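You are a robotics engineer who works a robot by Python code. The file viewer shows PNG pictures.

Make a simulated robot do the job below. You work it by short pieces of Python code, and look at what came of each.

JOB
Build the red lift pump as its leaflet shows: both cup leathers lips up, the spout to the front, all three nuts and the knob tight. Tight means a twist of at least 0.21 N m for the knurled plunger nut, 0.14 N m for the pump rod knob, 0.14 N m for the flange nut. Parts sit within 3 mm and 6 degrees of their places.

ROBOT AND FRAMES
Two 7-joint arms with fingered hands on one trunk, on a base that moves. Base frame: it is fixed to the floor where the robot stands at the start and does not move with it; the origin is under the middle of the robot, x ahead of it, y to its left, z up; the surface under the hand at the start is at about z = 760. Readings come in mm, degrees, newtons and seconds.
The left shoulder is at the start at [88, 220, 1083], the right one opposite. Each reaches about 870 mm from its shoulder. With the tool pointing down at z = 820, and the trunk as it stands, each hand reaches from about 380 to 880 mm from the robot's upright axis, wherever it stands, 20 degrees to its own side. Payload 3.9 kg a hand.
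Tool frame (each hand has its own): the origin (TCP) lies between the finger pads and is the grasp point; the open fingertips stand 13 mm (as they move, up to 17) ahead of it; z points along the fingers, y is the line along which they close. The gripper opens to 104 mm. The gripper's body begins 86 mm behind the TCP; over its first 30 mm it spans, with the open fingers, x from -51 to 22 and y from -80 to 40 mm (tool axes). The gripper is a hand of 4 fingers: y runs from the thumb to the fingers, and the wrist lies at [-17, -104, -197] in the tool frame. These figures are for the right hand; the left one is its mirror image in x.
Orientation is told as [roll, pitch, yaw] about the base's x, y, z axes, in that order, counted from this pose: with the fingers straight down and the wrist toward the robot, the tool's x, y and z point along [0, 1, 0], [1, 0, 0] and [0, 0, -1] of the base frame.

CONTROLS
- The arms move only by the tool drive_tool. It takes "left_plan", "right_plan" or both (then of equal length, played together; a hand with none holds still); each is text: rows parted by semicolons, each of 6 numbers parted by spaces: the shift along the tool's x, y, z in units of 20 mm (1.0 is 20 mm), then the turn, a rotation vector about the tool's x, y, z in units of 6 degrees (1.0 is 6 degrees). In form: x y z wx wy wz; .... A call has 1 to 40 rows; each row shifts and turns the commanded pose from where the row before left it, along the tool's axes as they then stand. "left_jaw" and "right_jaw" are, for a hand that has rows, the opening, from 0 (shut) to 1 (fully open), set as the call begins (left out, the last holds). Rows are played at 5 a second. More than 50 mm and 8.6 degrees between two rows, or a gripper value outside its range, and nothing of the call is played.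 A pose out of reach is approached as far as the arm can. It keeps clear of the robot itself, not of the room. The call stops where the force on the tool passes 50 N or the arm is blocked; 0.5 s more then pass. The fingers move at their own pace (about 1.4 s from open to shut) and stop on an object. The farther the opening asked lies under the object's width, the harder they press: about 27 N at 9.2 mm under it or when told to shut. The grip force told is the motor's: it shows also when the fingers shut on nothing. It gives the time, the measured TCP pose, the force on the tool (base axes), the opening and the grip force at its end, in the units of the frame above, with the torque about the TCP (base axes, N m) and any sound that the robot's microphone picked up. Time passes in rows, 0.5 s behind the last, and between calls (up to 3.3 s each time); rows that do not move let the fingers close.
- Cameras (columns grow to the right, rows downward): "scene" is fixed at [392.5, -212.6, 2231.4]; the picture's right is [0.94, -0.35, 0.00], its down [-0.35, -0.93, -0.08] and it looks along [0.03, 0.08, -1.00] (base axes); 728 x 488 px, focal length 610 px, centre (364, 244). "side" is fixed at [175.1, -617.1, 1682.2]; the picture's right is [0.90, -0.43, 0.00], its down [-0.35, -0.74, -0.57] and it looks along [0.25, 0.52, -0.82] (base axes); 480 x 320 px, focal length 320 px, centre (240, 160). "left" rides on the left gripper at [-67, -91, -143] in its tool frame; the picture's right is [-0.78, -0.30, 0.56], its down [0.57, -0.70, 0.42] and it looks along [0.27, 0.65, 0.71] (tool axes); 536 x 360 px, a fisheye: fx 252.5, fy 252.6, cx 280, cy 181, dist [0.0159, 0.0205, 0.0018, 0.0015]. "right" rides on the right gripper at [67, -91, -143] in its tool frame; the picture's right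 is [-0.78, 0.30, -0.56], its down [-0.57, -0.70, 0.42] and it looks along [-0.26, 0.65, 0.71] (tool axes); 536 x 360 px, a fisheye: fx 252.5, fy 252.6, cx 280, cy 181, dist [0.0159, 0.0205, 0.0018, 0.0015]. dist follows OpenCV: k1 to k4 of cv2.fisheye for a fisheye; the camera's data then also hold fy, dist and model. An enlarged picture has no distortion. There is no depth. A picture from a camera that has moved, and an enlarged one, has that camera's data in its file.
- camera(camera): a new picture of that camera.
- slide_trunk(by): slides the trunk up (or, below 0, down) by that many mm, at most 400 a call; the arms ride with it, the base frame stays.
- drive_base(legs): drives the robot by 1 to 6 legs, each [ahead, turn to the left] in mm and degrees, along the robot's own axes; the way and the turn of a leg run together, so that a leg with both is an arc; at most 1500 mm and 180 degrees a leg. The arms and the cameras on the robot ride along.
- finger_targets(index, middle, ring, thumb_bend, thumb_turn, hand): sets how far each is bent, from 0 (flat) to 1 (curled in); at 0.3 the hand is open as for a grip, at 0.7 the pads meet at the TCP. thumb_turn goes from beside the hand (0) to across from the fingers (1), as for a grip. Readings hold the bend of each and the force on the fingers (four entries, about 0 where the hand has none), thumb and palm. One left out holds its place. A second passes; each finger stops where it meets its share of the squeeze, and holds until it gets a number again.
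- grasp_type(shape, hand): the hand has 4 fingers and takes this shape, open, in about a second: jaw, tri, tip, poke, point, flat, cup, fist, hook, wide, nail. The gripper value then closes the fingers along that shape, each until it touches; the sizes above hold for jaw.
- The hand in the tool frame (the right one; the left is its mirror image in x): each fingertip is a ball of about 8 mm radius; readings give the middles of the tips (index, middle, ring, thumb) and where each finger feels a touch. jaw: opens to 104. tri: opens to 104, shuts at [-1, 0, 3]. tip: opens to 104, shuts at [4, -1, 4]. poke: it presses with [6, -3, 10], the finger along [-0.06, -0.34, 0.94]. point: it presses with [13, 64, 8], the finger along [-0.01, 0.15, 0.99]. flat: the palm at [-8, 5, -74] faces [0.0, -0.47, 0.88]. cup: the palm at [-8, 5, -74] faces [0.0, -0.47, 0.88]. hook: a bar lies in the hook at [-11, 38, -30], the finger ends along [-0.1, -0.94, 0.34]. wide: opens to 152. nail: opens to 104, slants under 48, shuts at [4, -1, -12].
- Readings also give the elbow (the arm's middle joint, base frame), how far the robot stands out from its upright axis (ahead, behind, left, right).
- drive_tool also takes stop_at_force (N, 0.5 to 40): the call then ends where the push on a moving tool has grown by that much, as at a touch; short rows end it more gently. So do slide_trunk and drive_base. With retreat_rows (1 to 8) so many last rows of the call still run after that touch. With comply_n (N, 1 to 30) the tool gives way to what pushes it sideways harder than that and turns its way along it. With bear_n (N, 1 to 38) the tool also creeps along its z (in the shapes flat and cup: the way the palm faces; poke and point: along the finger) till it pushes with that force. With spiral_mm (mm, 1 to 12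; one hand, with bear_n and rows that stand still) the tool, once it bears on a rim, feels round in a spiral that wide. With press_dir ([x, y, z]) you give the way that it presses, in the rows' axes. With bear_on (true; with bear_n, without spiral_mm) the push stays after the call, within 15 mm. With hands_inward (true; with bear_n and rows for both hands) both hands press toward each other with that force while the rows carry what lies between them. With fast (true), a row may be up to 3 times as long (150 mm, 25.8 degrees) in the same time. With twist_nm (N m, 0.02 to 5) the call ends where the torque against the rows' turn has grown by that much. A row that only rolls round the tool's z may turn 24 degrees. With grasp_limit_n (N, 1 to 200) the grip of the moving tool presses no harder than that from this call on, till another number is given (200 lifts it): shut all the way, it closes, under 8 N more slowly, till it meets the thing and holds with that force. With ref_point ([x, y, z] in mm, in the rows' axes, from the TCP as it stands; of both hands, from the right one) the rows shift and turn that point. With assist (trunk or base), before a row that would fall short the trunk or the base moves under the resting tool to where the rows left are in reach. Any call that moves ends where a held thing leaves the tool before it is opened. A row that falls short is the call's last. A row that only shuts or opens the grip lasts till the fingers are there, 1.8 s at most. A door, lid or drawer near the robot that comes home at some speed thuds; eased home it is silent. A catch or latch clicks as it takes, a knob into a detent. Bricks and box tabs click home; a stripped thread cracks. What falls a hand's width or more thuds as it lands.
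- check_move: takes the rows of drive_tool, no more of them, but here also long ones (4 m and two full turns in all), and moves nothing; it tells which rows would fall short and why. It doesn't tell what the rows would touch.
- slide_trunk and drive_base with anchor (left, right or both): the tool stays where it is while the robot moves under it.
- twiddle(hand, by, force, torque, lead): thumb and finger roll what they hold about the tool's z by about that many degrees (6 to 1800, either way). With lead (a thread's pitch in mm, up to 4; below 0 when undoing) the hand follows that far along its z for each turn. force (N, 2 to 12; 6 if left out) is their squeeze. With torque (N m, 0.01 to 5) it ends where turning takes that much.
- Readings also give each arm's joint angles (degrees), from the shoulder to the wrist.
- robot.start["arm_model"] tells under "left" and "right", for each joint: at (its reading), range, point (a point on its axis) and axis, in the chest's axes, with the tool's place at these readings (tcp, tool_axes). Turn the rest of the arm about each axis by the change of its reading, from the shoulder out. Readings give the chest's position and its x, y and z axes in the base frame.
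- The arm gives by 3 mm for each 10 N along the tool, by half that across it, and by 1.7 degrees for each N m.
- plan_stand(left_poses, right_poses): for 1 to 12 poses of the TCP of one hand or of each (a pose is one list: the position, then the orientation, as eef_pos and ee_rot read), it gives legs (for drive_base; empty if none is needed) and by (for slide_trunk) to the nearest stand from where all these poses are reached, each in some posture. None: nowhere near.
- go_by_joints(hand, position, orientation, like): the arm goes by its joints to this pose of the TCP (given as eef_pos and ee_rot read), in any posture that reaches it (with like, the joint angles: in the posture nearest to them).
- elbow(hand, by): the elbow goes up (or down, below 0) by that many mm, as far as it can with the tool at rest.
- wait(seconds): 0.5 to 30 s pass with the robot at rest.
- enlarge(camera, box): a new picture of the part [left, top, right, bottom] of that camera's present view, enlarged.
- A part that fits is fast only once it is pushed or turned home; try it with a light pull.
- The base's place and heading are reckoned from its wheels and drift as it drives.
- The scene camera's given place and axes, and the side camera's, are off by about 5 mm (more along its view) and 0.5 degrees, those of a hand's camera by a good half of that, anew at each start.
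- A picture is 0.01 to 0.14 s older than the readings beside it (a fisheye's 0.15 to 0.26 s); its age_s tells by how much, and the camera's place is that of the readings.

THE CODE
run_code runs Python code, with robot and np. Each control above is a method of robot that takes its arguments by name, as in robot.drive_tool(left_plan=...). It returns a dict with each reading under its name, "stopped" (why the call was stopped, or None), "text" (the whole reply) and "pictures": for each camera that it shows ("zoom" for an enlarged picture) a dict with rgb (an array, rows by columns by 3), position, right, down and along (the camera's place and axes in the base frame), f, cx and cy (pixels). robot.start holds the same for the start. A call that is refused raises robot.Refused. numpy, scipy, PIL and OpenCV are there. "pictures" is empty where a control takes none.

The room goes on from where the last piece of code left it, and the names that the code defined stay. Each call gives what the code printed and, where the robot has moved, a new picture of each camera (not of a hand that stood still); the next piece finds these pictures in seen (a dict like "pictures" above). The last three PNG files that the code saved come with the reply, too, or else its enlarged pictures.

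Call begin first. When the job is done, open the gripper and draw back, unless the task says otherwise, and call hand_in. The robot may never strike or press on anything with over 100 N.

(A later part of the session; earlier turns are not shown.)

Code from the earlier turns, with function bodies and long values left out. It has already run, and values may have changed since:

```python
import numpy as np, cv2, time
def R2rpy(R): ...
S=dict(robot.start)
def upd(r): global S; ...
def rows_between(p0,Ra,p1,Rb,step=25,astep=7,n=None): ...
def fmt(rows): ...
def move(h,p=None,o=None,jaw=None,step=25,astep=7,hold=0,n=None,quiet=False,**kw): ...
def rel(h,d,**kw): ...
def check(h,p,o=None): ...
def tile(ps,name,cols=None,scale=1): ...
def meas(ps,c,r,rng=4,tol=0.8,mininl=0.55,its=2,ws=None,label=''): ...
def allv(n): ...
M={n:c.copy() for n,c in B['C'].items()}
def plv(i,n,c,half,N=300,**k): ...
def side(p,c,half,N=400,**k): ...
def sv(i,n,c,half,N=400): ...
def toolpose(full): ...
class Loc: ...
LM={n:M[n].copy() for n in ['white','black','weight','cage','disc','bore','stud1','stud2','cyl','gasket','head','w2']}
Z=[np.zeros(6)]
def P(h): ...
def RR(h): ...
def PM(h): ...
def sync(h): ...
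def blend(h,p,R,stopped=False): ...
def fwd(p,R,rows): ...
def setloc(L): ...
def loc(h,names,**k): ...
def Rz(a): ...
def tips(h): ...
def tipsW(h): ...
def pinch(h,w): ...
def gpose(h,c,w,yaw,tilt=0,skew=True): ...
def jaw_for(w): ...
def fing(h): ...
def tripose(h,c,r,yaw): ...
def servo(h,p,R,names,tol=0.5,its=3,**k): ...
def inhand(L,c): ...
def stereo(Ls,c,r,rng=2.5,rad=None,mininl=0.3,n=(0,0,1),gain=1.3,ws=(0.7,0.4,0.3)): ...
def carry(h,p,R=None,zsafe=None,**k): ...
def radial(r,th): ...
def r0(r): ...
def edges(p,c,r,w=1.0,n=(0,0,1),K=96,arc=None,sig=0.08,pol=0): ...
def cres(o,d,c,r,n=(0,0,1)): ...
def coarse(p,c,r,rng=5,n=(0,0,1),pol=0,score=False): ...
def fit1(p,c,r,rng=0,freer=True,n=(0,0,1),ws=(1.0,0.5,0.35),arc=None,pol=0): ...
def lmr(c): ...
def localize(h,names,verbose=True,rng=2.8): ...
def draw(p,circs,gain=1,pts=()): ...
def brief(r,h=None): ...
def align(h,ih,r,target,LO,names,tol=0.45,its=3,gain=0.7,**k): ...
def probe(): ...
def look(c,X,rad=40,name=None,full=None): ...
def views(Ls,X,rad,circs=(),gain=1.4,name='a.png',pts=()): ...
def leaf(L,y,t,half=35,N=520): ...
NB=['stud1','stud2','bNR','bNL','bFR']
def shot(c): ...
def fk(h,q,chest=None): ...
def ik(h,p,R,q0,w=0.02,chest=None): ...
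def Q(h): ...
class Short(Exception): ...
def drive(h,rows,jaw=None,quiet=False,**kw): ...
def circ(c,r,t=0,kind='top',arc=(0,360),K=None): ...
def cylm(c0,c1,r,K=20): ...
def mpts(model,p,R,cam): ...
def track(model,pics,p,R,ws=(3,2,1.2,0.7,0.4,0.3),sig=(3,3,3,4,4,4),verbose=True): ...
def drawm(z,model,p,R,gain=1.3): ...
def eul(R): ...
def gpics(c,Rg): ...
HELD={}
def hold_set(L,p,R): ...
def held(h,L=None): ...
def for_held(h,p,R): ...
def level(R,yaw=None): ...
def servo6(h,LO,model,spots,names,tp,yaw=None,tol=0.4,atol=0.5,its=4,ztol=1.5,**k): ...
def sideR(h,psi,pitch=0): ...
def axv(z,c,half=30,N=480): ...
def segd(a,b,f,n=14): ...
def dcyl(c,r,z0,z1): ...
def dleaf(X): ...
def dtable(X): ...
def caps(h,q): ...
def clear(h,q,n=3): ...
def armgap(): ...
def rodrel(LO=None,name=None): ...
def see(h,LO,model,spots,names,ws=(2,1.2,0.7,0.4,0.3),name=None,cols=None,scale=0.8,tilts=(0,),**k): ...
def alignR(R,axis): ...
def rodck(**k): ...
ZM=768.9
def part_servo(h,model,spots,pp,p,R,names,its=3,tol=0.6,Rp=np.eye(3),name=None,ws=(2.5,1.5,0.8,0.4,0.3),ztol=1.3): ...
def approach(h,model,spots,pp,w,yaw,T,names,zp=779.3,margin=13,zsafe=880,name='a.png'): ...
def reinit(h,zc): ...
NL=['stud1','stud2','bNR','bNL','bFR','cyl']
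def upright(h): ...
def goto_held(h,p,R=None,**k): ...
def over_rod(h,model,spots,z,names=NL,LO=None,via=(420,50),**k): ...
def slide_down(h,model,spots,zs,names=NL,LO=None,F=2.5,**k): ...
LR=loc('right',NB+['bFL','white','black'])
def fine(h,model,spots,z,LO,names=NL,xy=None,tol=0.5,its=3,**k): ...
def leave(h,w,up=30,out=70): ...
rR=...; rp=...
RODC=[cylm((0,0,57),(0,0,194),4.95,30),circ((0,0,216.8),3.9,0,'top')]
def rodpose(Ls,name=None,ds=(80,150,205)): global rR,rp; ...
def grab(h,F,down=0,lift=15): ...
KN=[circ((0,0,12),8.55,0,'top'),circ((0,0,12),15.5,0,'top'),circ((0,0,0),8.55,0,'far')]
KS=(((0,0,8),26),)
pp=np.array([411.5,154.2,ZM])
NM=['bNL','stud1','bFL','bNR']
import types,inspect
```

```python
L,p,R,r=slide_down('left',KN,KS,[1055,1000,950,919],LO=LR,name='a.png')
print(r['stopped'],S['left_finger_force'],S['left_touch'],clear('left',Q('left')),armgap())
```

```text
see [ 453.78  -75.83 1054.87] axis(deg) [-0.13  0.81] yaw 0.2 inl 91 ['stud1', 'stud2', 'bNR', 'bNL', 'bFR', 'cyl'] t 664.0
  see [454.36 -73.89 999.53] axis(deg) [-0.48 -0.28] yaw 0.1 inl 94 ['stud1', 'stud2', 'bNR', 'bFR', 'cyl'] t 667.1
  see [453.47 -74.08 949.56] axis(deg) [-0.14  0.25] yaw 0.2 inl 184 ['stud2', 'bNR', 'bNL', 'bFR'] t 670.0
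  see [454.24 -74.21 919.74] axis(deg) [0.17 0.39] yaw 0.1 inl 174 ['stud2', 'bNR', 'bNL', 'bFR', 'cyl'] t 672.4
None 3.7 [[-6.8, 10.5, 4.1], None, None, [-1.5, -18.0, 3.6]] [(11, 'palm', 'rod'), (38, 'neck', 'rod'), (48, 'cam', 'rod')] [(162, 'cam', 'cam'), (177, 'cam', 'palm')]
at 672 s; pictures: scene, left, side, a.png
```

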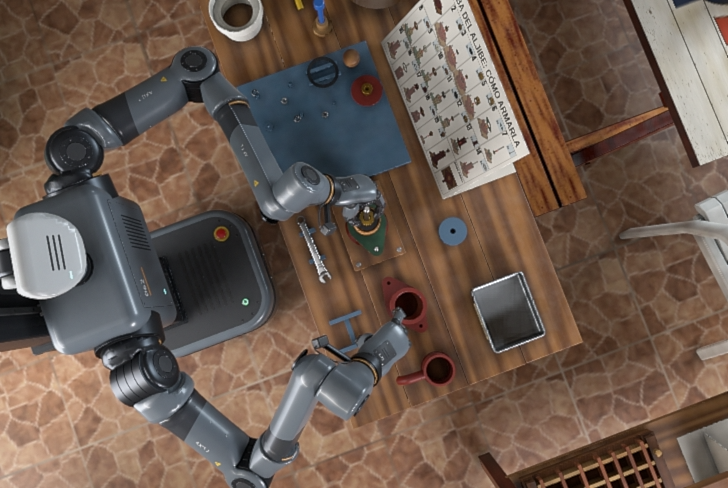

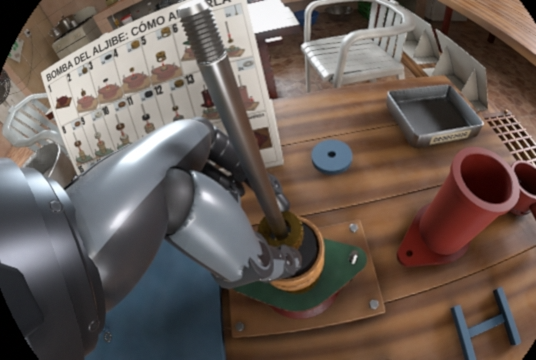

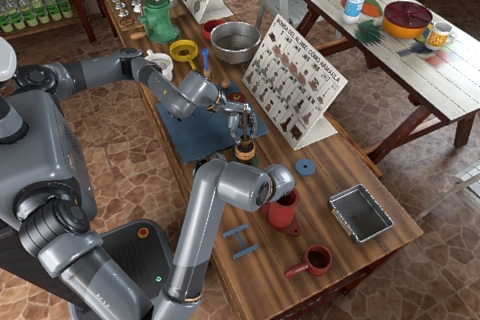

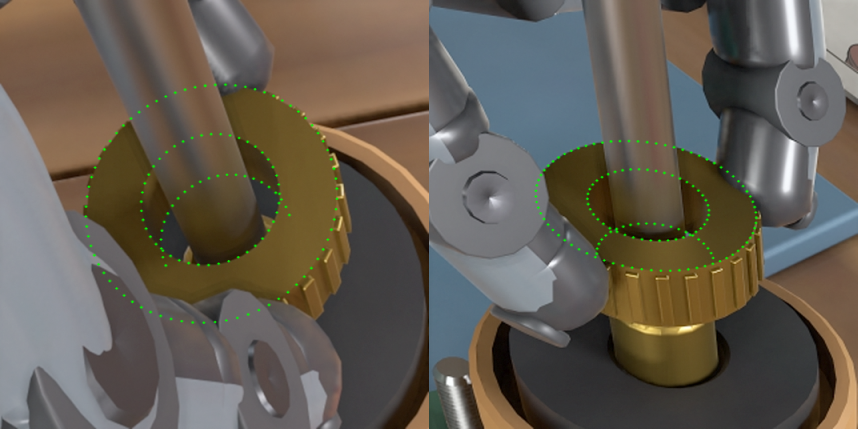

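```python
rodpose([L,LR])
L,p,R=fine('left',KN,KS,915,LR,tol=0.4)
r=rel('left',[0,0,-8],step=1,stop_at_force=1.5,hold=1)
L,p,R=see('left',LR,KN,KS,NL,sig=(1.5,1.5,1.5,3,3,0.01),name='a.png',scale=1)
print(rp,S['left_touch'])
```

```text
rod [453.63 -74.66 861.72] top [ 453.89  -74.41 1078.52] inl 252
  see [454.28 -74.17 919.71] axis(deg) [0.1  0.36] yaw 0.1 inl 178 ['stud2', 'bNR', 'bNL', 'bFR', 'cyl'] t 672.4
  see [454.12 -74.58 915.  ] axis(deg) [0.11 0.45] yaw 0.1 inl 183 ['stud2', 'bNR', 'bNL', 'bFR', 'cyl'] t 673.5
  see [453.67 -74.09 914.3 ] axis(deg) [0.17 0.36] yaw 0.0 inl 187 ['stud2', 'bNR', 'bNL', 'bFR', 'cyl'] t 674.5
  see [453.13 -73.99 915.6 ] axis(deg) [0.17 0.37] yaw 0.1 inl 177 ['stud2', 'bNR', 'bNL', 'bFR', 'cyl'] t 675.7
L pos [456.8 -71.5 920.6] rot [-24.1   4.4  11.3] F [ 0.   0.9 -0.7] T [-0.01  0.03  0.  ] w 25.2 gf 3.2 t 677.7
   touch [[-6.7, 10.9, 3.5], None, None, [-1.0, -17.2, 3.4]] ff [3.5, 0.0, 0.0, 0.1, 3.6]
  see [453.79 -75.02 908.08] axis(deg) [-0.22 -0.57] yaw 0.2 inl 176 ['stud2', 'bNR', 'bNL', 'bFR'] t 678.2
[453.7  -74.59 861.7 ] [[-6.0, 11.5, 3.8], None, None, [-1.1, -17.6, 2.7]]
at 678 s; pictures: scene, left, side, a.png
```

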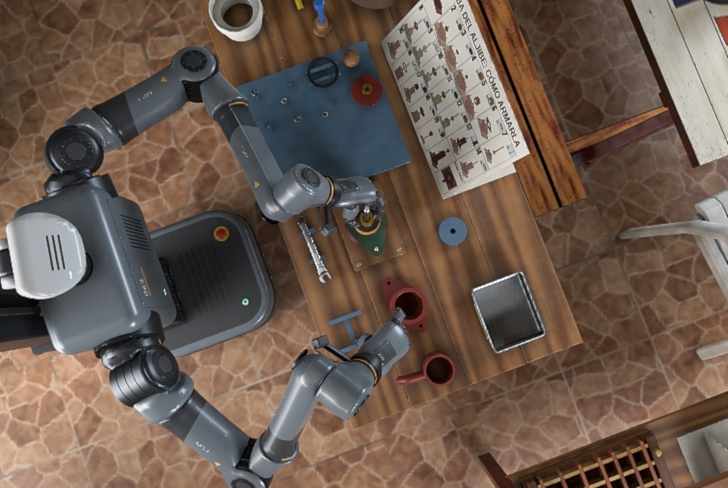

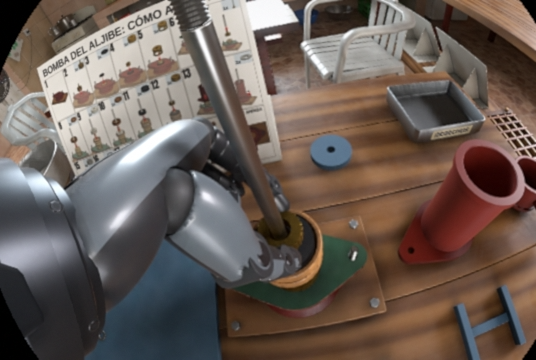

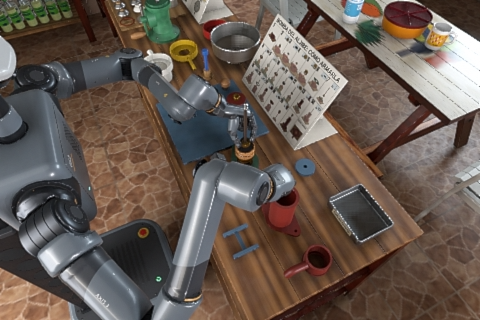

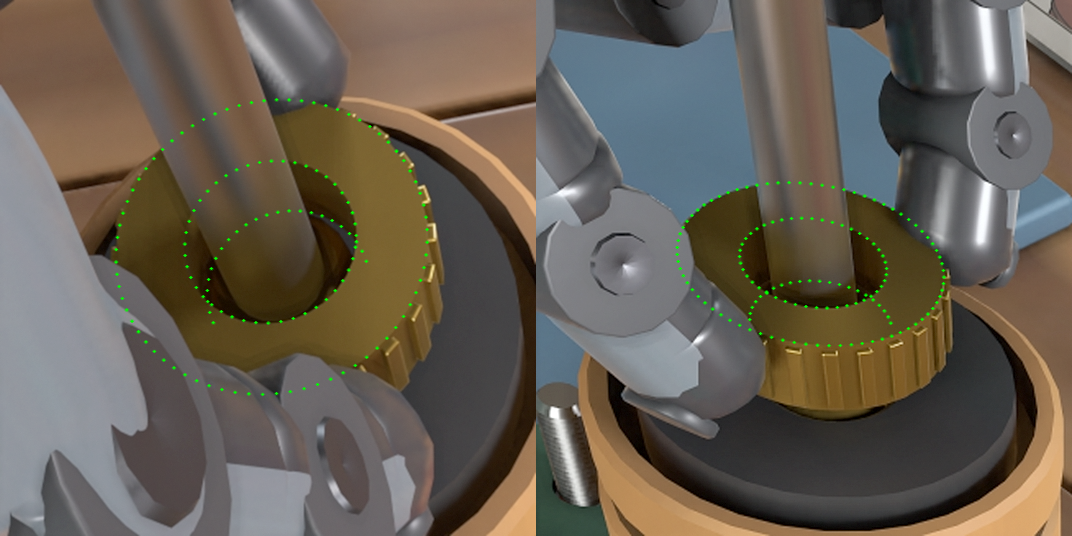

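```python
for i in range(3):
    r=rel('left',[0,0,-3],step=0.75,stop_at_force=1.5,hold=3)
    print(r.get('left_mean force'))
    L,p,R=see('left',LR,KN,KS,NL,sig=(1.5,1.5,2.5,3,3,0.01),name='a.png',scale=1,ws=(3,2,1.2,0.7,0.4,0.3))
    print(HELD['left'][0],L.p)
    if r['stopped'] or r['left_mean force'][2]>0.2: break
```

```text
L pos [457.3 -72.4 916.7] rot [-24.1   4.4  11.3] F [ 0.07 -0.1  -0.75] T [ 0.   -0.01 -0.02] w 25.4 gf 3.1 t 679.8
   touch [[-5.5, 11.7, 4.3], None, None, [-0.8, -17.9, 3.0]] ff [3.4, 0.0, 0.1, 0.0, 3.6]
[0.07, -0.1, -0.75]
  see [453.81 -74.95 904.51] axis(deg) [ 0.03 -0.04] yaw 0.0 inl 172 ['stud2', 'bNR', 'bNL', 'bFR'] t 680.3
[ 1.81 -2.51 11.64] [456.48 -71.25 915.66]
L pos [457.2 -72.2 915. ] rot [-24.2   4.4  11.3] F [-1.01 -0.11  0.97] T [ 0.03 -0.01 -0.02] w 25.5 gf 3.7 t 682.0
   touch [[-5.6, 11.2, 4.4], None, None, [-1.6, -18.2, 1.7]] ff [3.6, 0.1, 0.1, 0.0, 4.1]
  STOPPED: stopped in row 6 (left hand): the force on the tool changed by as much as was asked; the commanded pose now li
[-1.01, -0.11, 0.97]
  see [453.84 -74.59 902.55] axis(deg) [0.23 0.47] yaw 0.1 inl 163 ['stud2', 'bNR', 'bFR', 'cyl'] t 682.5
[ 1.5  -2.51 11.38] [456.46 -70.7  913.33]
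at 683 s; pictures: scene, left, side, a.png
```

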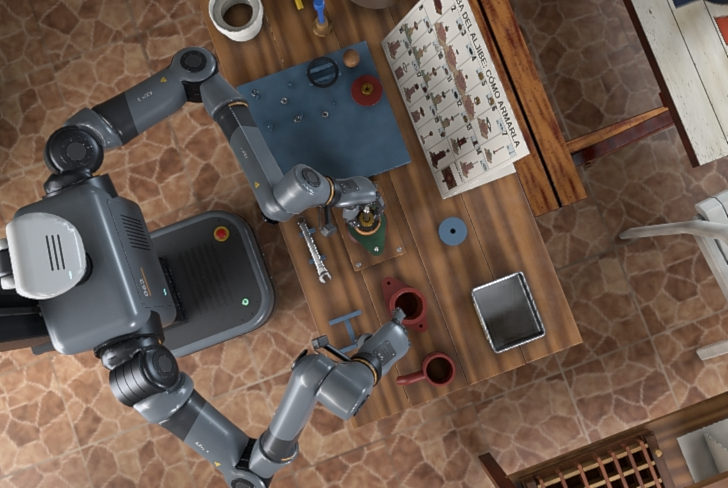

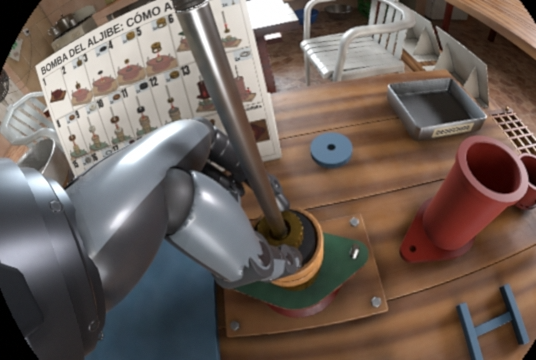

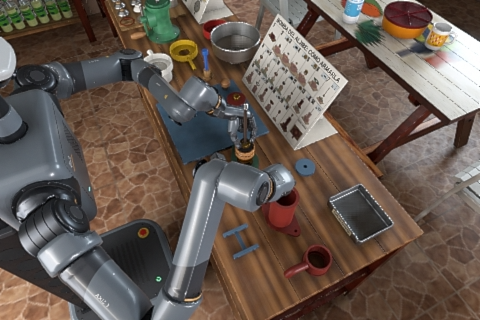

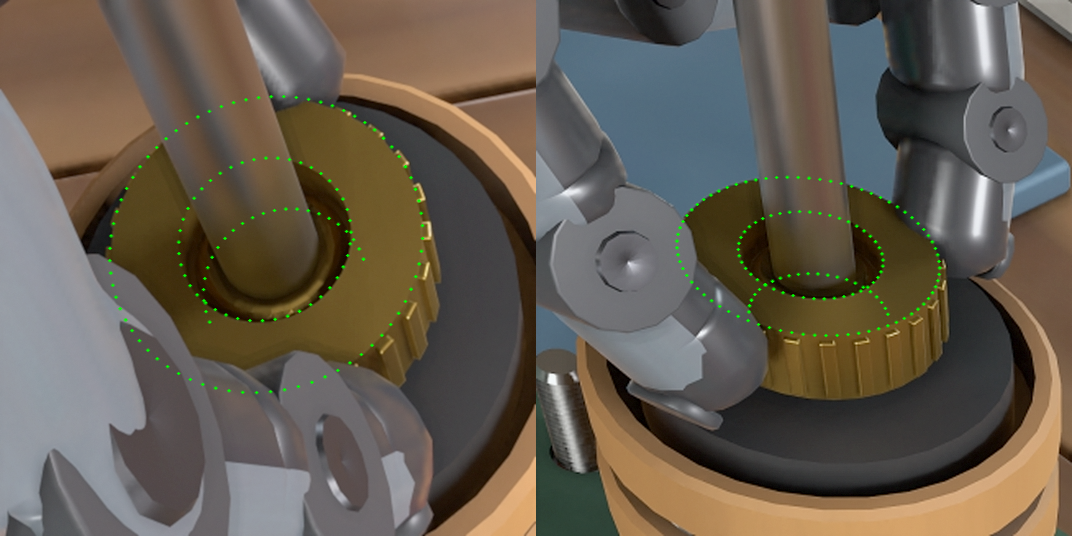

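```python
src='''
def arc_rows(h,c,da,dz=0,astep=6):
    n=max(1,int(np.ceil(abs(da)/astep)));p0=P(h);R0_=RR(h);c=np.r_[np.array(c,float)[:2],0];rows=[];p,R=p0,R0_
    for i in range(1,n+1):
        D=Rz(da*i/n);p1=c+D@(p0-c)+[0,0,dz*i/n];R1=D@R0_
        rows+=rows_between(p,R,p1,R1,n=1);p,R=p1,R1
    return rows
def sweep(h,c,da,dz=0,astep=6,hold=1,quiet=False,**kw):
    return drive(h,arc_rows(h,c,da,dz,astep)+Z*hold,quiet=quiet,**kw)
def chk_rows(h,rows): return robot.check_move(**{h+'_plan':fmt(rows)})['text']
'''
open('/workdir/lib20.py','w').write(src);exec(src)
for da in (-90,40):
    print(da,chk_rows('left',arc_rows('left',p,da)).split('\n')[0])
    pp,Rr=fwd(P('left'),RR('left'),arc_rows('left',p,da));q,e=ik('left',pp,Rr,Q('left'));print(q,e,clear('left',q))
r=sweep('left',p,-60,dz=-0.25,astep=5,hold=3,twist_nm=0.12)
L,p,R=see('left',LR,KN,KS,NL,sig=(1.5,1.5,1.5,3,3,0.01),name='a.png',scale=1)
print(HELD['left'][0],L.p);rodpose([L,LR])
```

```text
-90 every row is in reach
[ 70.17  14.81 -32.86  63.6   87.15 -93.   -16.72] 0.04077737240285521 [(12, 'palm', 'rod'), (37, 'neck', 'rod'), (44, 'cam', 'rod')]
40 every row is in reach
[  67.58   21.48  -61.99  103.12   31.8  -111.06  136.94] 0.008766300913744694 [(14, 'palm', 'rod'), (39, 'neck', 'rod'), (46, 'cam', 'rod')]
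L pos [458.  -76.5 914.8] rot [-24.4   4.2 -49. ] F [-1.65 -0.09  0.15] T [0.04 0.   0.02] w 26.3 gf 3.2 t 685.7
   touch [[-5.1, 10.5, 2.7], None, None, [-1.3, -17.2, 1.4]] ff [2.3, 0.1, 0.0, 0.0, 3.4]
  see [455.47 -76.15 905.32] axis(deg) [1.9  1.33] yaw -60.0 inl 143 ['stud1', 'stud2', 'bNR', 'bNL', 'cyl'] t 686.2
[ 0.53 -1.84  8.85] [459.47 -75.89 913.44]
  rod [451.59 -71.05 861.69] top [ 451.88  -74.93 1078.46] inl 105
at 686 s; pictures: scene, left, side, a.png
```

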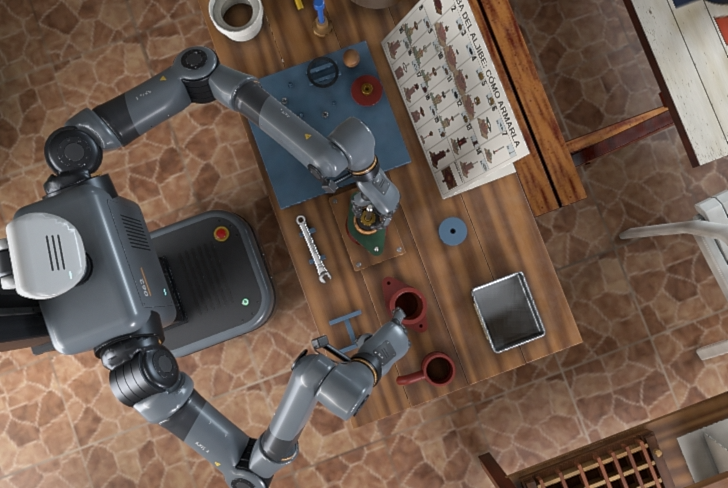

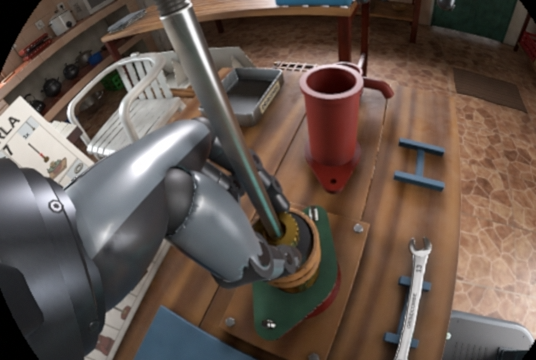

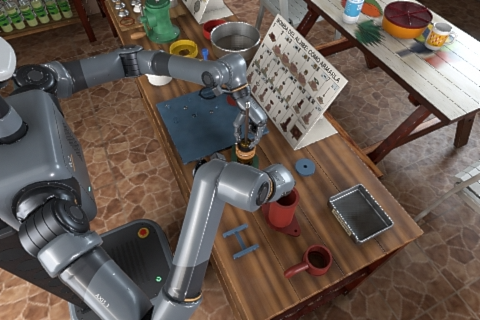

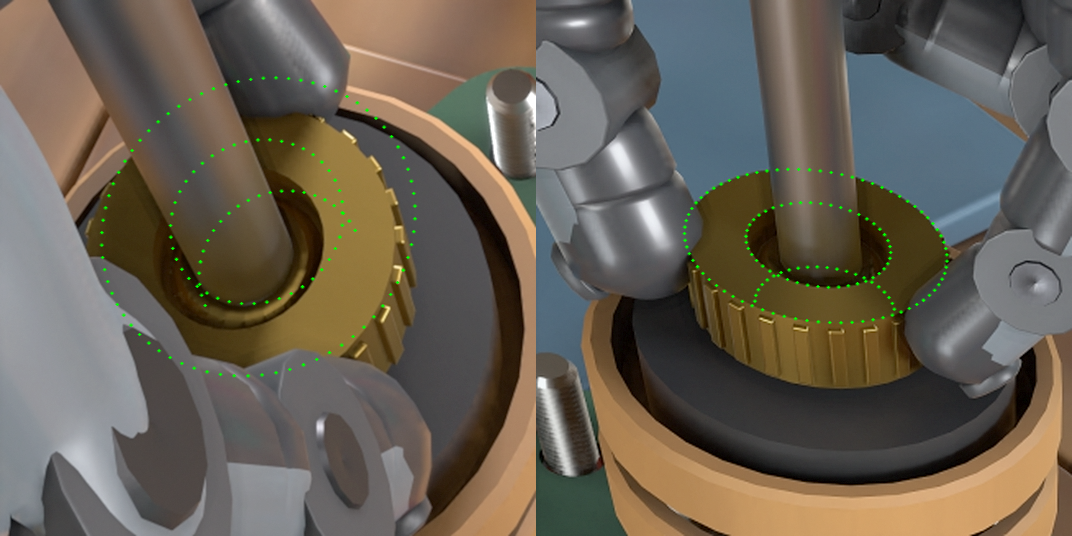

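```python
rp=np.array([453.7,-74.59,861.7])
L=loc('left',NL)
pn=np.array([453.84,-74.59,902.5])
zs=[X.look(pn+[0,0,8],26) for X in (L,LR)]
for zz in ([zs[0]],[zs[1]],zs):
    p,R=track(KN,zz,pn,Rz(-60),sig=(1.5,1.5,0.3 if len(zz)==1 else 1,1,1,0.01),ws=(2,1.2,0.7,0.4,0.3))
rodpose([L,LR])
tile([drawm(z,KN,p,R) for z in zs]+[X.look(np.array([454,-74,860.]),60) for X in (L,LR)],'a.png',2)
print(tipsW('left'),P('left'))
```

```text
loc left [459.48 -75.9  913.41] [-24.5    4.19 -48.88] corr [ 0.86  0.45 -0.87] {'stud1': (0.11, 1.0), 'stud2': (0.13, 0.9), 'bNR': (0.06, 0.5), 'bNL': (0.12, 0.5), 'cyl': (0.11, 0.4)}
  track [453.59 -75.22 902.63] rot [ -0.13   1.02 -60.  ] inl 39/142
  track [454.76 -74.17 902.44] rot [ -1.85  -0.89 -59.99] inl 54/140
  track [453.96 -74.92 903.51] rot [ -0.9   -0.8  -59.99] inl 78/282
  rod [451.68 -70.93 861.67] top [ 451.92  -74.87 1078.43] inl 119
[[463.   -93.58 911.86]
 [483.35 -55.35 956.08]
 [497.38 -38.79 956.87]
 [442.93 -58.68 912.16]] [459.48 -75.9  913.41]
at 686 s; pictures: a.png
```

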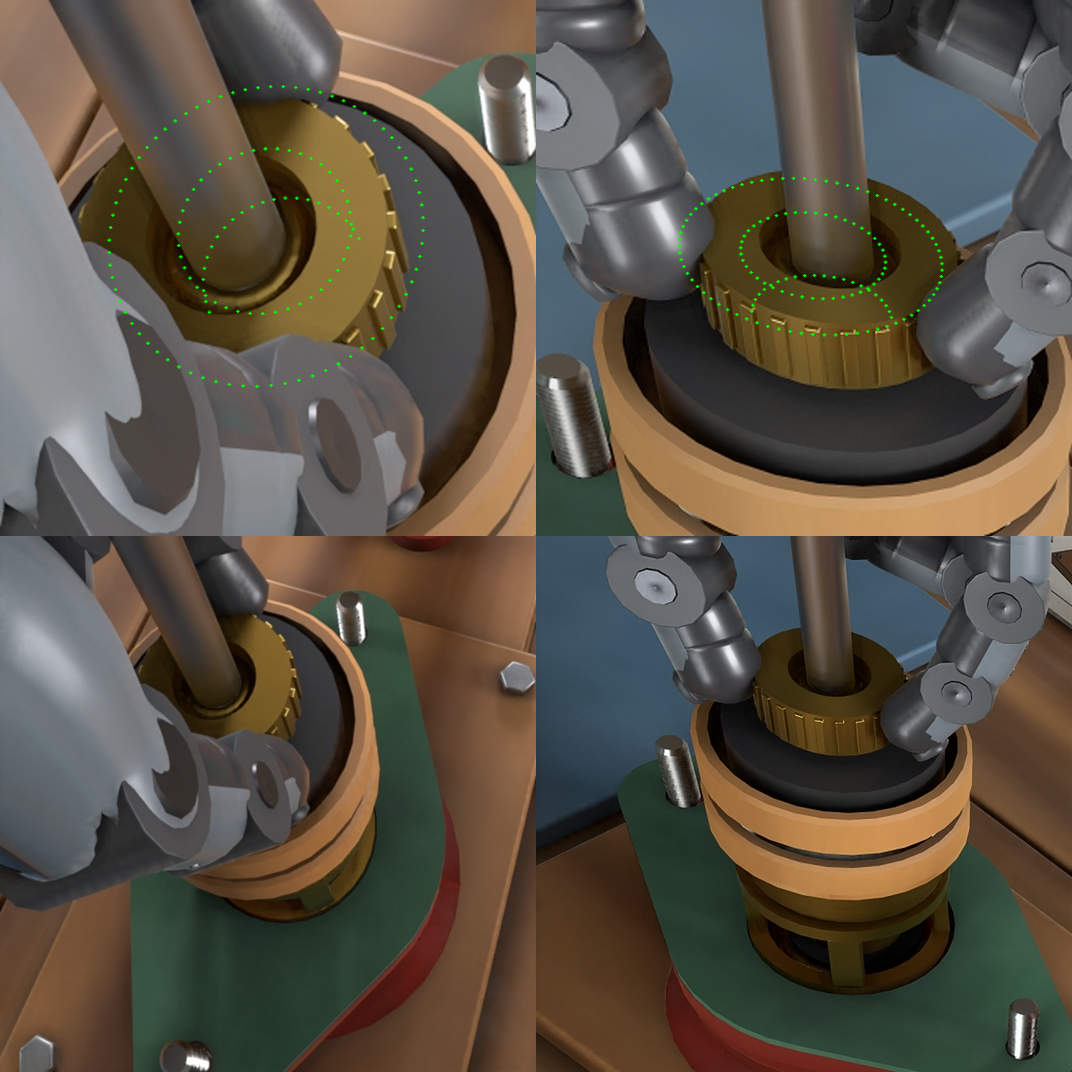

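```python
def bestfit(model,zs,p0,R0_,offs,**k):
    best=None
    for d in offs:
        p,R=track(model,zs,np.array(p0,float)+d,R0_,verbose=False,**k)
        if best is None or LASTINL>best[0]: best=(LASTINL,p,R)
    return best
G=[np.array([a,b,0.]) for a in(-2.5,0,2.5) for b in(-2.5,0,2.5)]
n,p,R=bestfit(KN,zs,pn,Rz(-60),G,sig=(2,2,0.7,2,2,0.01),ws=(2,1.2,0.7,0.4,0.3));print(n,p,R[:2,2]*57.3)
p0=np.r_[p[:2],861.7]
zr=[z for z in [X.look(p0+[0,0,d],45) for X in (L,LR) for d in (80,150,205)] if z is not None]
n,p1,R1=bestfit(RODC,zr,p0,np.eye(3),G,sig=(2,2,0.05,1,1,0.01));print(n,p1,R1[:2,2]*57.3,p1+R1@[0,0,216.8])
tile([drawm(z,KN,p,R) for z in zs]+[drawm(z,RODC,p1,R1) for z in zr],'a.png',3,0.8)
```

```text
169 [457.25 -73.85 902.66] [1.4 0.6]
158 [456.37 -74.28 861.7 ] [1.22 0.29] [ 461.    -73.19 1078.45]
at 686 s; pictures: a.png
```

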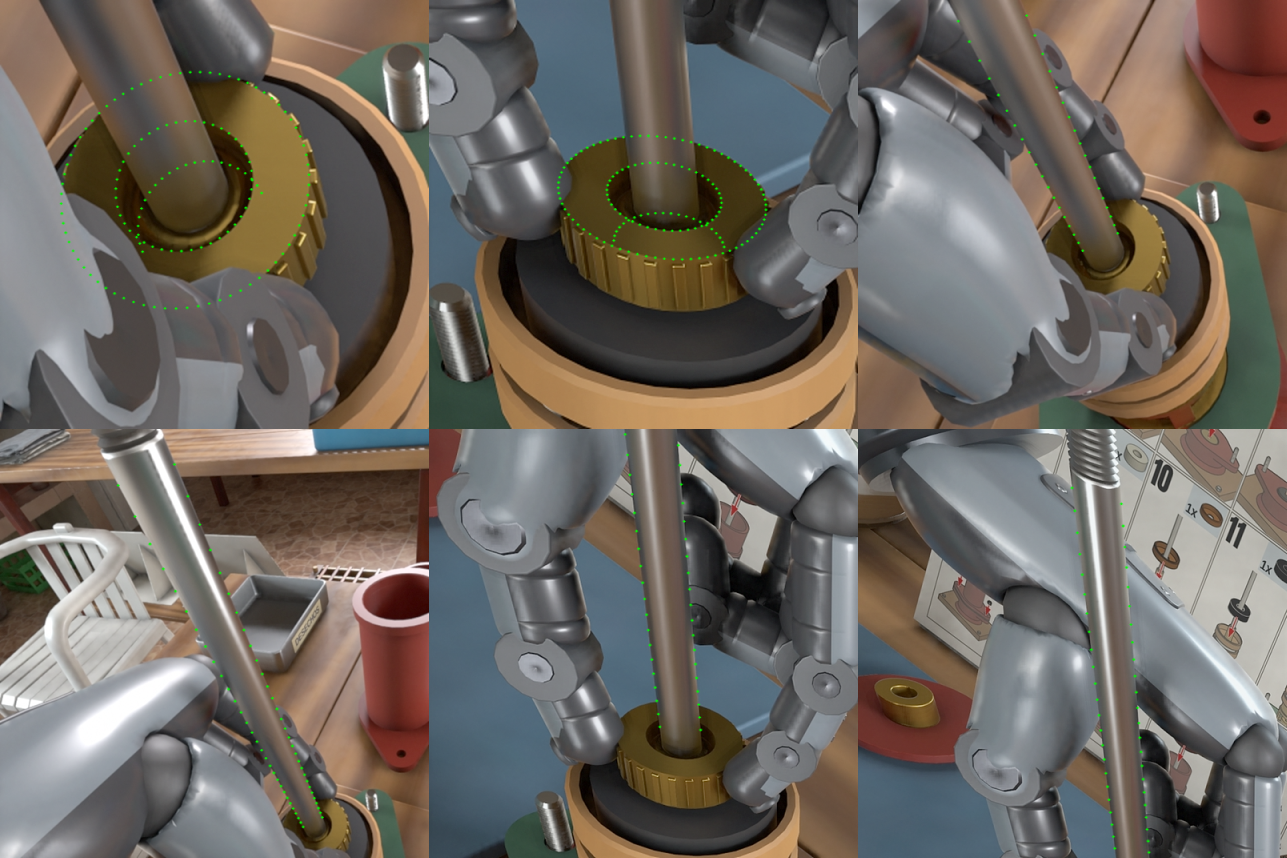

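```python
r=rel('left',[-1.6,-0.3,0],step=0.8,hold=3)
r=drive('left',Z*2,jaw=jaw_for(44))
L=loc('left',NL)
def plunger(Ls,name=None,nz=902.5,G=(np.zeros(3),),ds=(80,150,205)):
    global rp,rR,pn
    p0=np.r_[rp[:2],861.7]
    zr=[z for z in [X.look(p0+[0,0,d],45) for X in Ls for d in ds] if z is not None]
    n,p1,R1=bestfit(RODC,zr,p0,np.eye(3),G,sig=(2,2,0.05,0.7,0.7,0.01));print('  rod',p1,'lean',R1[:2,2]*57.3,'top',p1+R1@[0,0,216.8],'inl',n)
    p0=p1+R1@[0,0,nz-861.7]
    zs=[z for z in [X.look(p0+[0,0,8],26) for X in Ls] if z is not None]
    n,p,R=bestfit(KN,zs,p0,R1,[np.zeros(3),np.array([0,0,-1.2])],sig=(1,1,1,1,1,0.01),ws=(1.2,0.7,0.4,0.3));print('  nut',p,'lean',R[:2,2]*57.3,'inl',n)
    rp=p1+R1@[0,0,50];rp[2]=861.7;rR=R1;pn=p
    if name: tile([drawm(z,KN,p,R) for z in zs],name)
    return p
rp=np.array([456,-74.3,861.7])
plunger([L,LR],'a.png',G=[np.array([a,0,0.]) for a in(-1.5,0,1.5)])
for yaw in (30,45,60,75,90):
    p,R=tripose('right',[rp[0],rp[1],1066],5,yaw);q,e=ik('right',p,R,Q('right'));print(yaw,q,round(e,1),check('right',p+[0,0,50],R).split('\n')[0])
```

```text
L pos [456.8 -76.4 914.7] rot [-24.4   4.2 -49. ] F [-1.78 -0.39  0.03] T [ 0.03  0.   -0.01] w 26.3 gf 3.3 t 687.5
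   touch [[-5.9, 10.6, 3.0], None, None, [-1.3, -16.7, 1.9]] ff [2.4, 0.0, 0.0, 0.0, 3.2]
L pos [457.7 -75.9 914.6] rot [-24.4   4.2 -49. ] F [-0.45 -0.07  0.07] T [-0.04 -0.01 -0.02] w 44.3 gf 0.0 t 689.1
loc left [457.56 -75.46 913.03] [-24.42   4.13 -48.88] corr [-0.38  0.27 -1.72] {'stud1': (0.09, 1.0), 'stud2': (0.07, 0.9), 'bNR': (0.07, 0.5), 'bNL': (0.15, 0.5), 'bFR': (0.1, 0.5)}
  rod [455.37 -74.14 861.7 ] lean [ 0.03 -0.03] top [ 455.47  -74.26 1078.5 ] inl 155
  nut [455.34 -74.14 902.43] lean [0.29 0.46] inl 191
30 [  63.48   40.6   -24.34  111.01   62.19 -101.     31.57] 0.0 every row is in reach
45 [ 62.93  40.1  -21.01 107.56  70.15 -98.73  16.24] 0.0 every row is in reach
60 [ 63.55  38.09 -17.99 102.28  77.58 -99.71   0.71] 0.0 every row is in reach
75 [  65.35   34.94  -15.38   95.48   83.73 -103.61  -14.34] 0.0 every row is in reach
90 [  68.23   31.18  -13.22   87.51   88.24 -109.63  -28.6 ] 0.0 every row is in reach
at 690 s; pictures: scene, left, side, a.png
```

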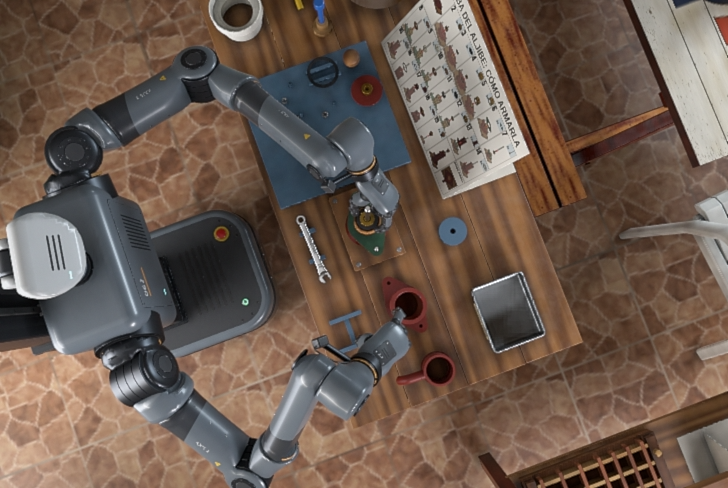

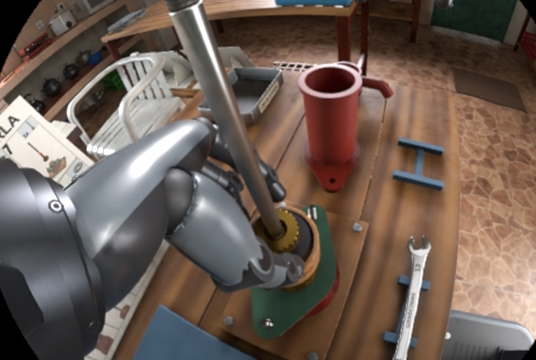

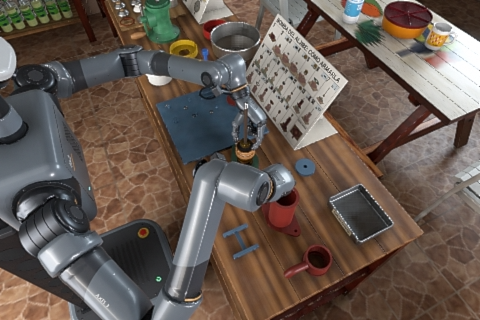

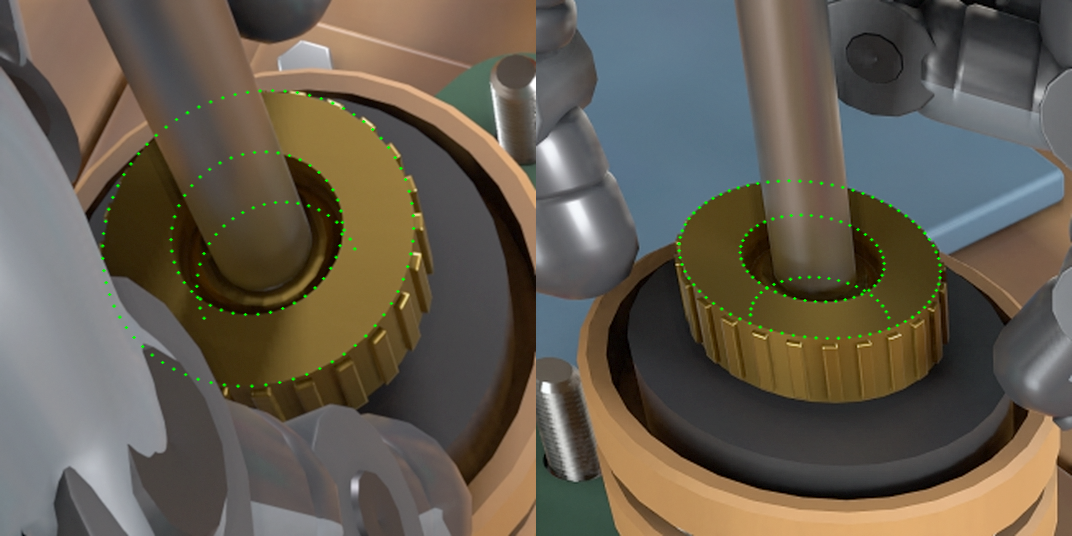

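```python
ref_before=[LR.look(np.array([455,-74,852.]),36),LR.look(np.array([455,-74,890.]),40)]
r=upd(robot.grasp_type(shape='tri',hand='right'));sync('right')
p,R=tripose('right',[rp[0],rp[1],1064],5,75)
move('right',[P('right')[0],P('right')[1],1135],jaw=jaw_for(36),step=20,quiet=True)
move('right',p+[0,-60,68],R,step=18,quiet=True,stop_at_force=5);print(armgap())
move('right',p+[0,0,45],R,step=10,hold=1,stop_at_force=4);print(armgap())
LRt=loc('right',NB+['cyl'])
views([LRt],[rp[0],rp[1],1078.5],45,circs=[([rp[0],rp[1],1078.5],4)]);print(tips('right'))
```

```text
[(132, 'cam', 'palm'), (132, 'wrist', 'palm')]
R pos [ 453.9  -82.2 1113.2] rot [ 0.1 -0.1 74.9] F [ 0.1  0.5 -0.4] T [ 0.01 -0.03  0.02] w 35.6 gf 0.0 t 702.5
[(77, 'wrist', 'palm'), (87, 'neck', 'palm')]
loc right [ 453.43  -81.32 1115.01] [ 0.03 -0.07 74.95] corr [-0.14 -0.53 -0.17] {'stud2': (0.08, 0.9), 'bNR': (0.14, 0.5), 'bNL': (0.09, 0.6), 'bFR': (0.08, 0.6)}
[[  9.4  25.7   4.4]
 [-10.7  26.1   3.6]
 [-29.8  -7.2 -54. ]
 [  0.4 -26.8   3.2]]
at 703 s; pictures: scene, right, side, a.png
```

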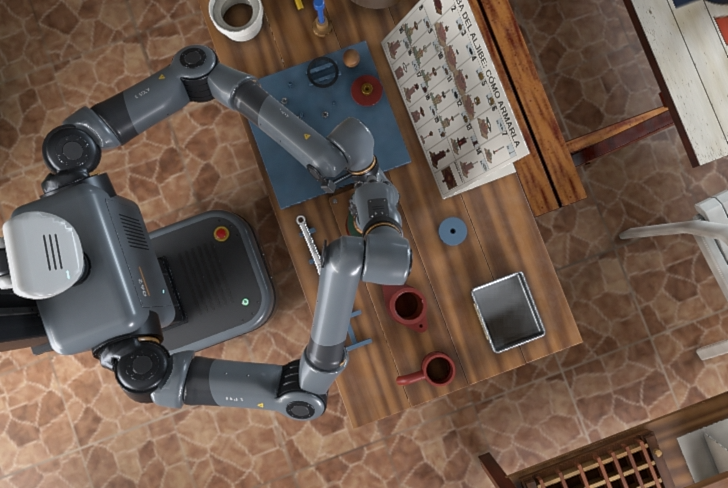

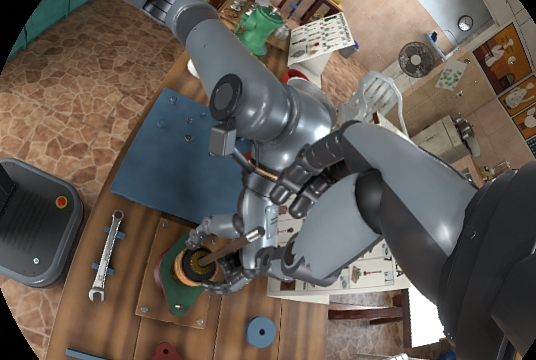

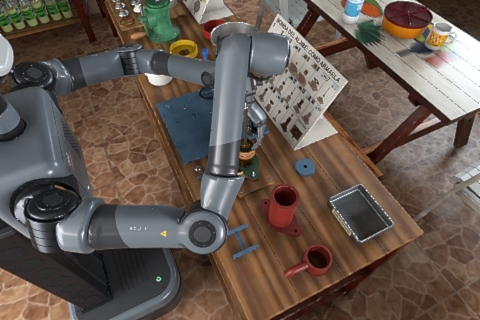

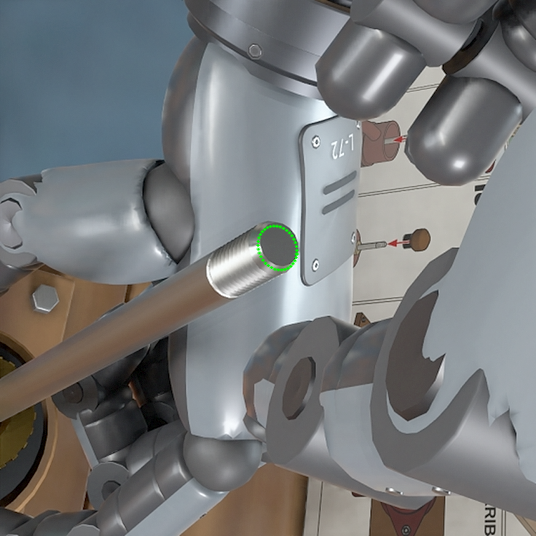

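```python
move('right',p+[0,0,25],R,step=5,hold=2,stop_at_force=3)
Lr=loc('right',NB+['cyl'])
if np.linalg.norm((Lr.p-p)[:2])<2.5:
    move('right',p,R,step=5,hold=2,stop_at_force=3);print(armgap())
    Lr=servo('right',p,R,NB+['cyl'],tol=0.6)
tile([Lr.look(np.array([rp[0],rp[1],1066.]),60)],'a.png');print(tipsW('right'))
```

```text
R pos [ 454.   -77.4 1090.3] rot [ 0.1 -0.1 74.9] F [ 0.08  0.3  -0.05] T [0.01 0.02 0.01] w 35.6 gf 0.0 t 704.7
loc right [ 454.47  -76.84 1091.13] [ 0.04 -0.12 74.9 ] corr [-0.58  0.45  1.04] {'stud2': (0.06, 0.9), 'bNR': (0.14, 0.6), 'bNL': (0.11, 0.6), 'bFR': (0.12, 0.7)}
R pos [ 454.8  -76.4 1067.2] rot [ 0.   0.2 75.2] F [-0.06 -0.05 -0.28] T [ 0.    0.04 -0.01] w 35.6 gf 0.2 t 706.7
[(45, 'wrist', 'palm'), (52, 'cam', 'palm')]
  servo err [-0.34  0.18  0.05] ['stud2', 'bNR', 'bNL', 'bFR']
[[ 452.17  -49.43 1063.13]
 [ 471.71  -54.16 1063.98]
 [ 481.59  -90.99 1121.76]
 [ 447.49 -102.49 1064.55]]
at 707 s; pictures: scene, right, side, a.png
```

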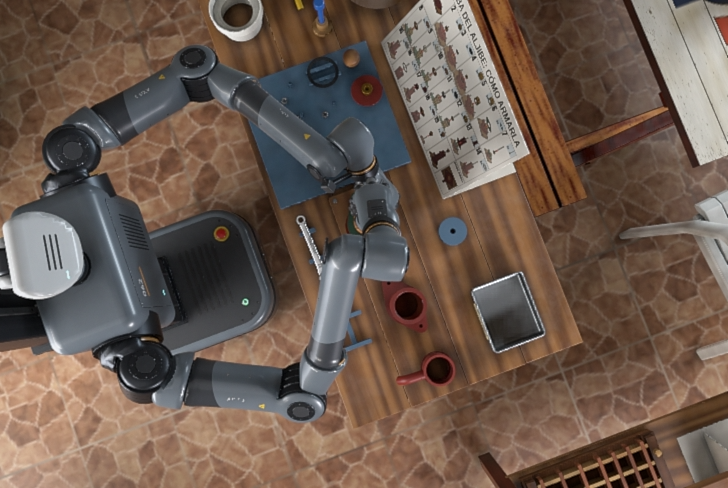

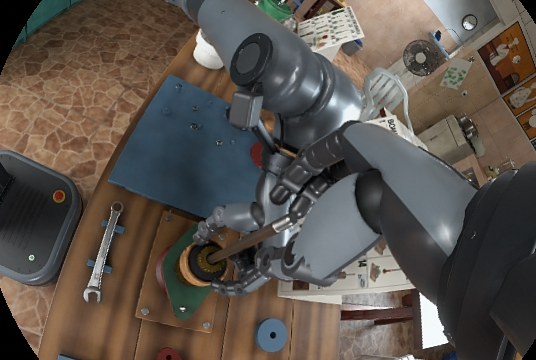

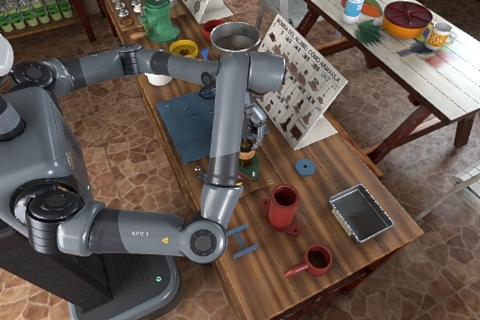

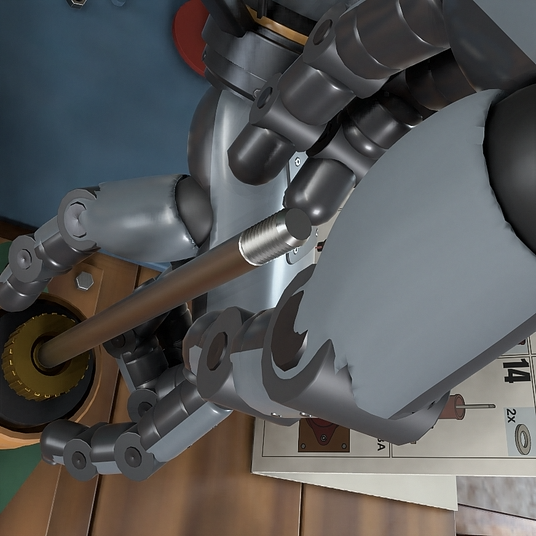

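```python
r=drive('right',Z*3,jaw=0.0,grasp_limit_n=14);fing('right')
r=drive('right',Z*4);fing('right')
LR=loc('right',NB+['cyl']);L=loc('left',NL)
plunger([L,LR],None,G=[np.zeros(3)])
tile([LR.look(np.array([rp[0],rp[1],1066.]),35),LR.look(np.array([rp[0],rp[1],900.]),45)],'a.png')
```

```text
R pos [ 454.7  -76.1 1067.1] rot [ 0.   0.2 75.2] F [-0.06  0.22  0.01] T [ 0.03  0.01 -0.01] w 1.3 gf 9.2 t 709.5
   touch [[3.1, 4.4, 3.6], [-5.6, 1.5, 2.9], None, [-1.1, -3.6, 3.2]] ff [7.1, 4.4, 0.0, 0.0, 7.4]
  tips [[7.4, 6.6, 3.7], [-11.2, 3.3, 1.9], [-0.2, -10.1, 2.9]] ff [7.1, 4.4, 0.0, 0.0, 7.4, 0.1] {'right_touch': [[3.1, 4.4, 3.6], [-5.6, 1.5, 2.9], None, [-1.1, -3.6, 3.2]]}
R pos [ 454.6  -76.2 1067.5] rot [ 0.   0.2 75.2] F [-0.32  0.55  0.34] T [ 0.02  0.03 -0.01] w 0.0 gf 9.7 t 710.5
   touch [[2.4, 4.4, 5.2], [-6.1, 2.0, 4.6], None, [-0.5, -4.2, 3.4]] ff [7.6, 4.3, 0.0, 0.1, 7.9]
  tips [[7.4, 6.6, 3.7], [-10.8, 2.7, 2.6], [0.1, -10.6, 3.2]] ff [7.6, 4.3, 0.0, 0.1, 7.9, 0.0] {'right_touch': [[2.4, 4.4, 5.2], [-6.1, 2.0, 4.6], None, [-0.5, -4.2, 3.4]]}
loc right [ 454.66  -76.29 1067.79] [-0.16  0.2  75.22] corr [-0.47 -1.79  0.34] {'stud2': (0.07, 0.9), 'bNR': (0.15, 0.6), 'bNL': (0.1, 0.6), 'bFR': (0.12, 0.6)}
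loc left [457.45 -75.33 913.63] [-24.4    4.27 -48.8 ] corr [-0.48  0.24 -1.23] {'stud1': (0.13, 1.0), 'stud2': (0.08, 0.9), 'bNR': (0.11, 0.5), 'bNL': (0.19, 0.7), 'bFR': (0.09, 0.6)}
  rod [454.49 -75.01 861.82] lean [ 0.32 -0.05] top [ 455.72  -75.21 1078.61] inl 210
  nut [455.02 -74.59 903.2 ] lean [ 0.46 -0.46] inl 196
at 711 s; pictures: scene, right, side, a.png
```

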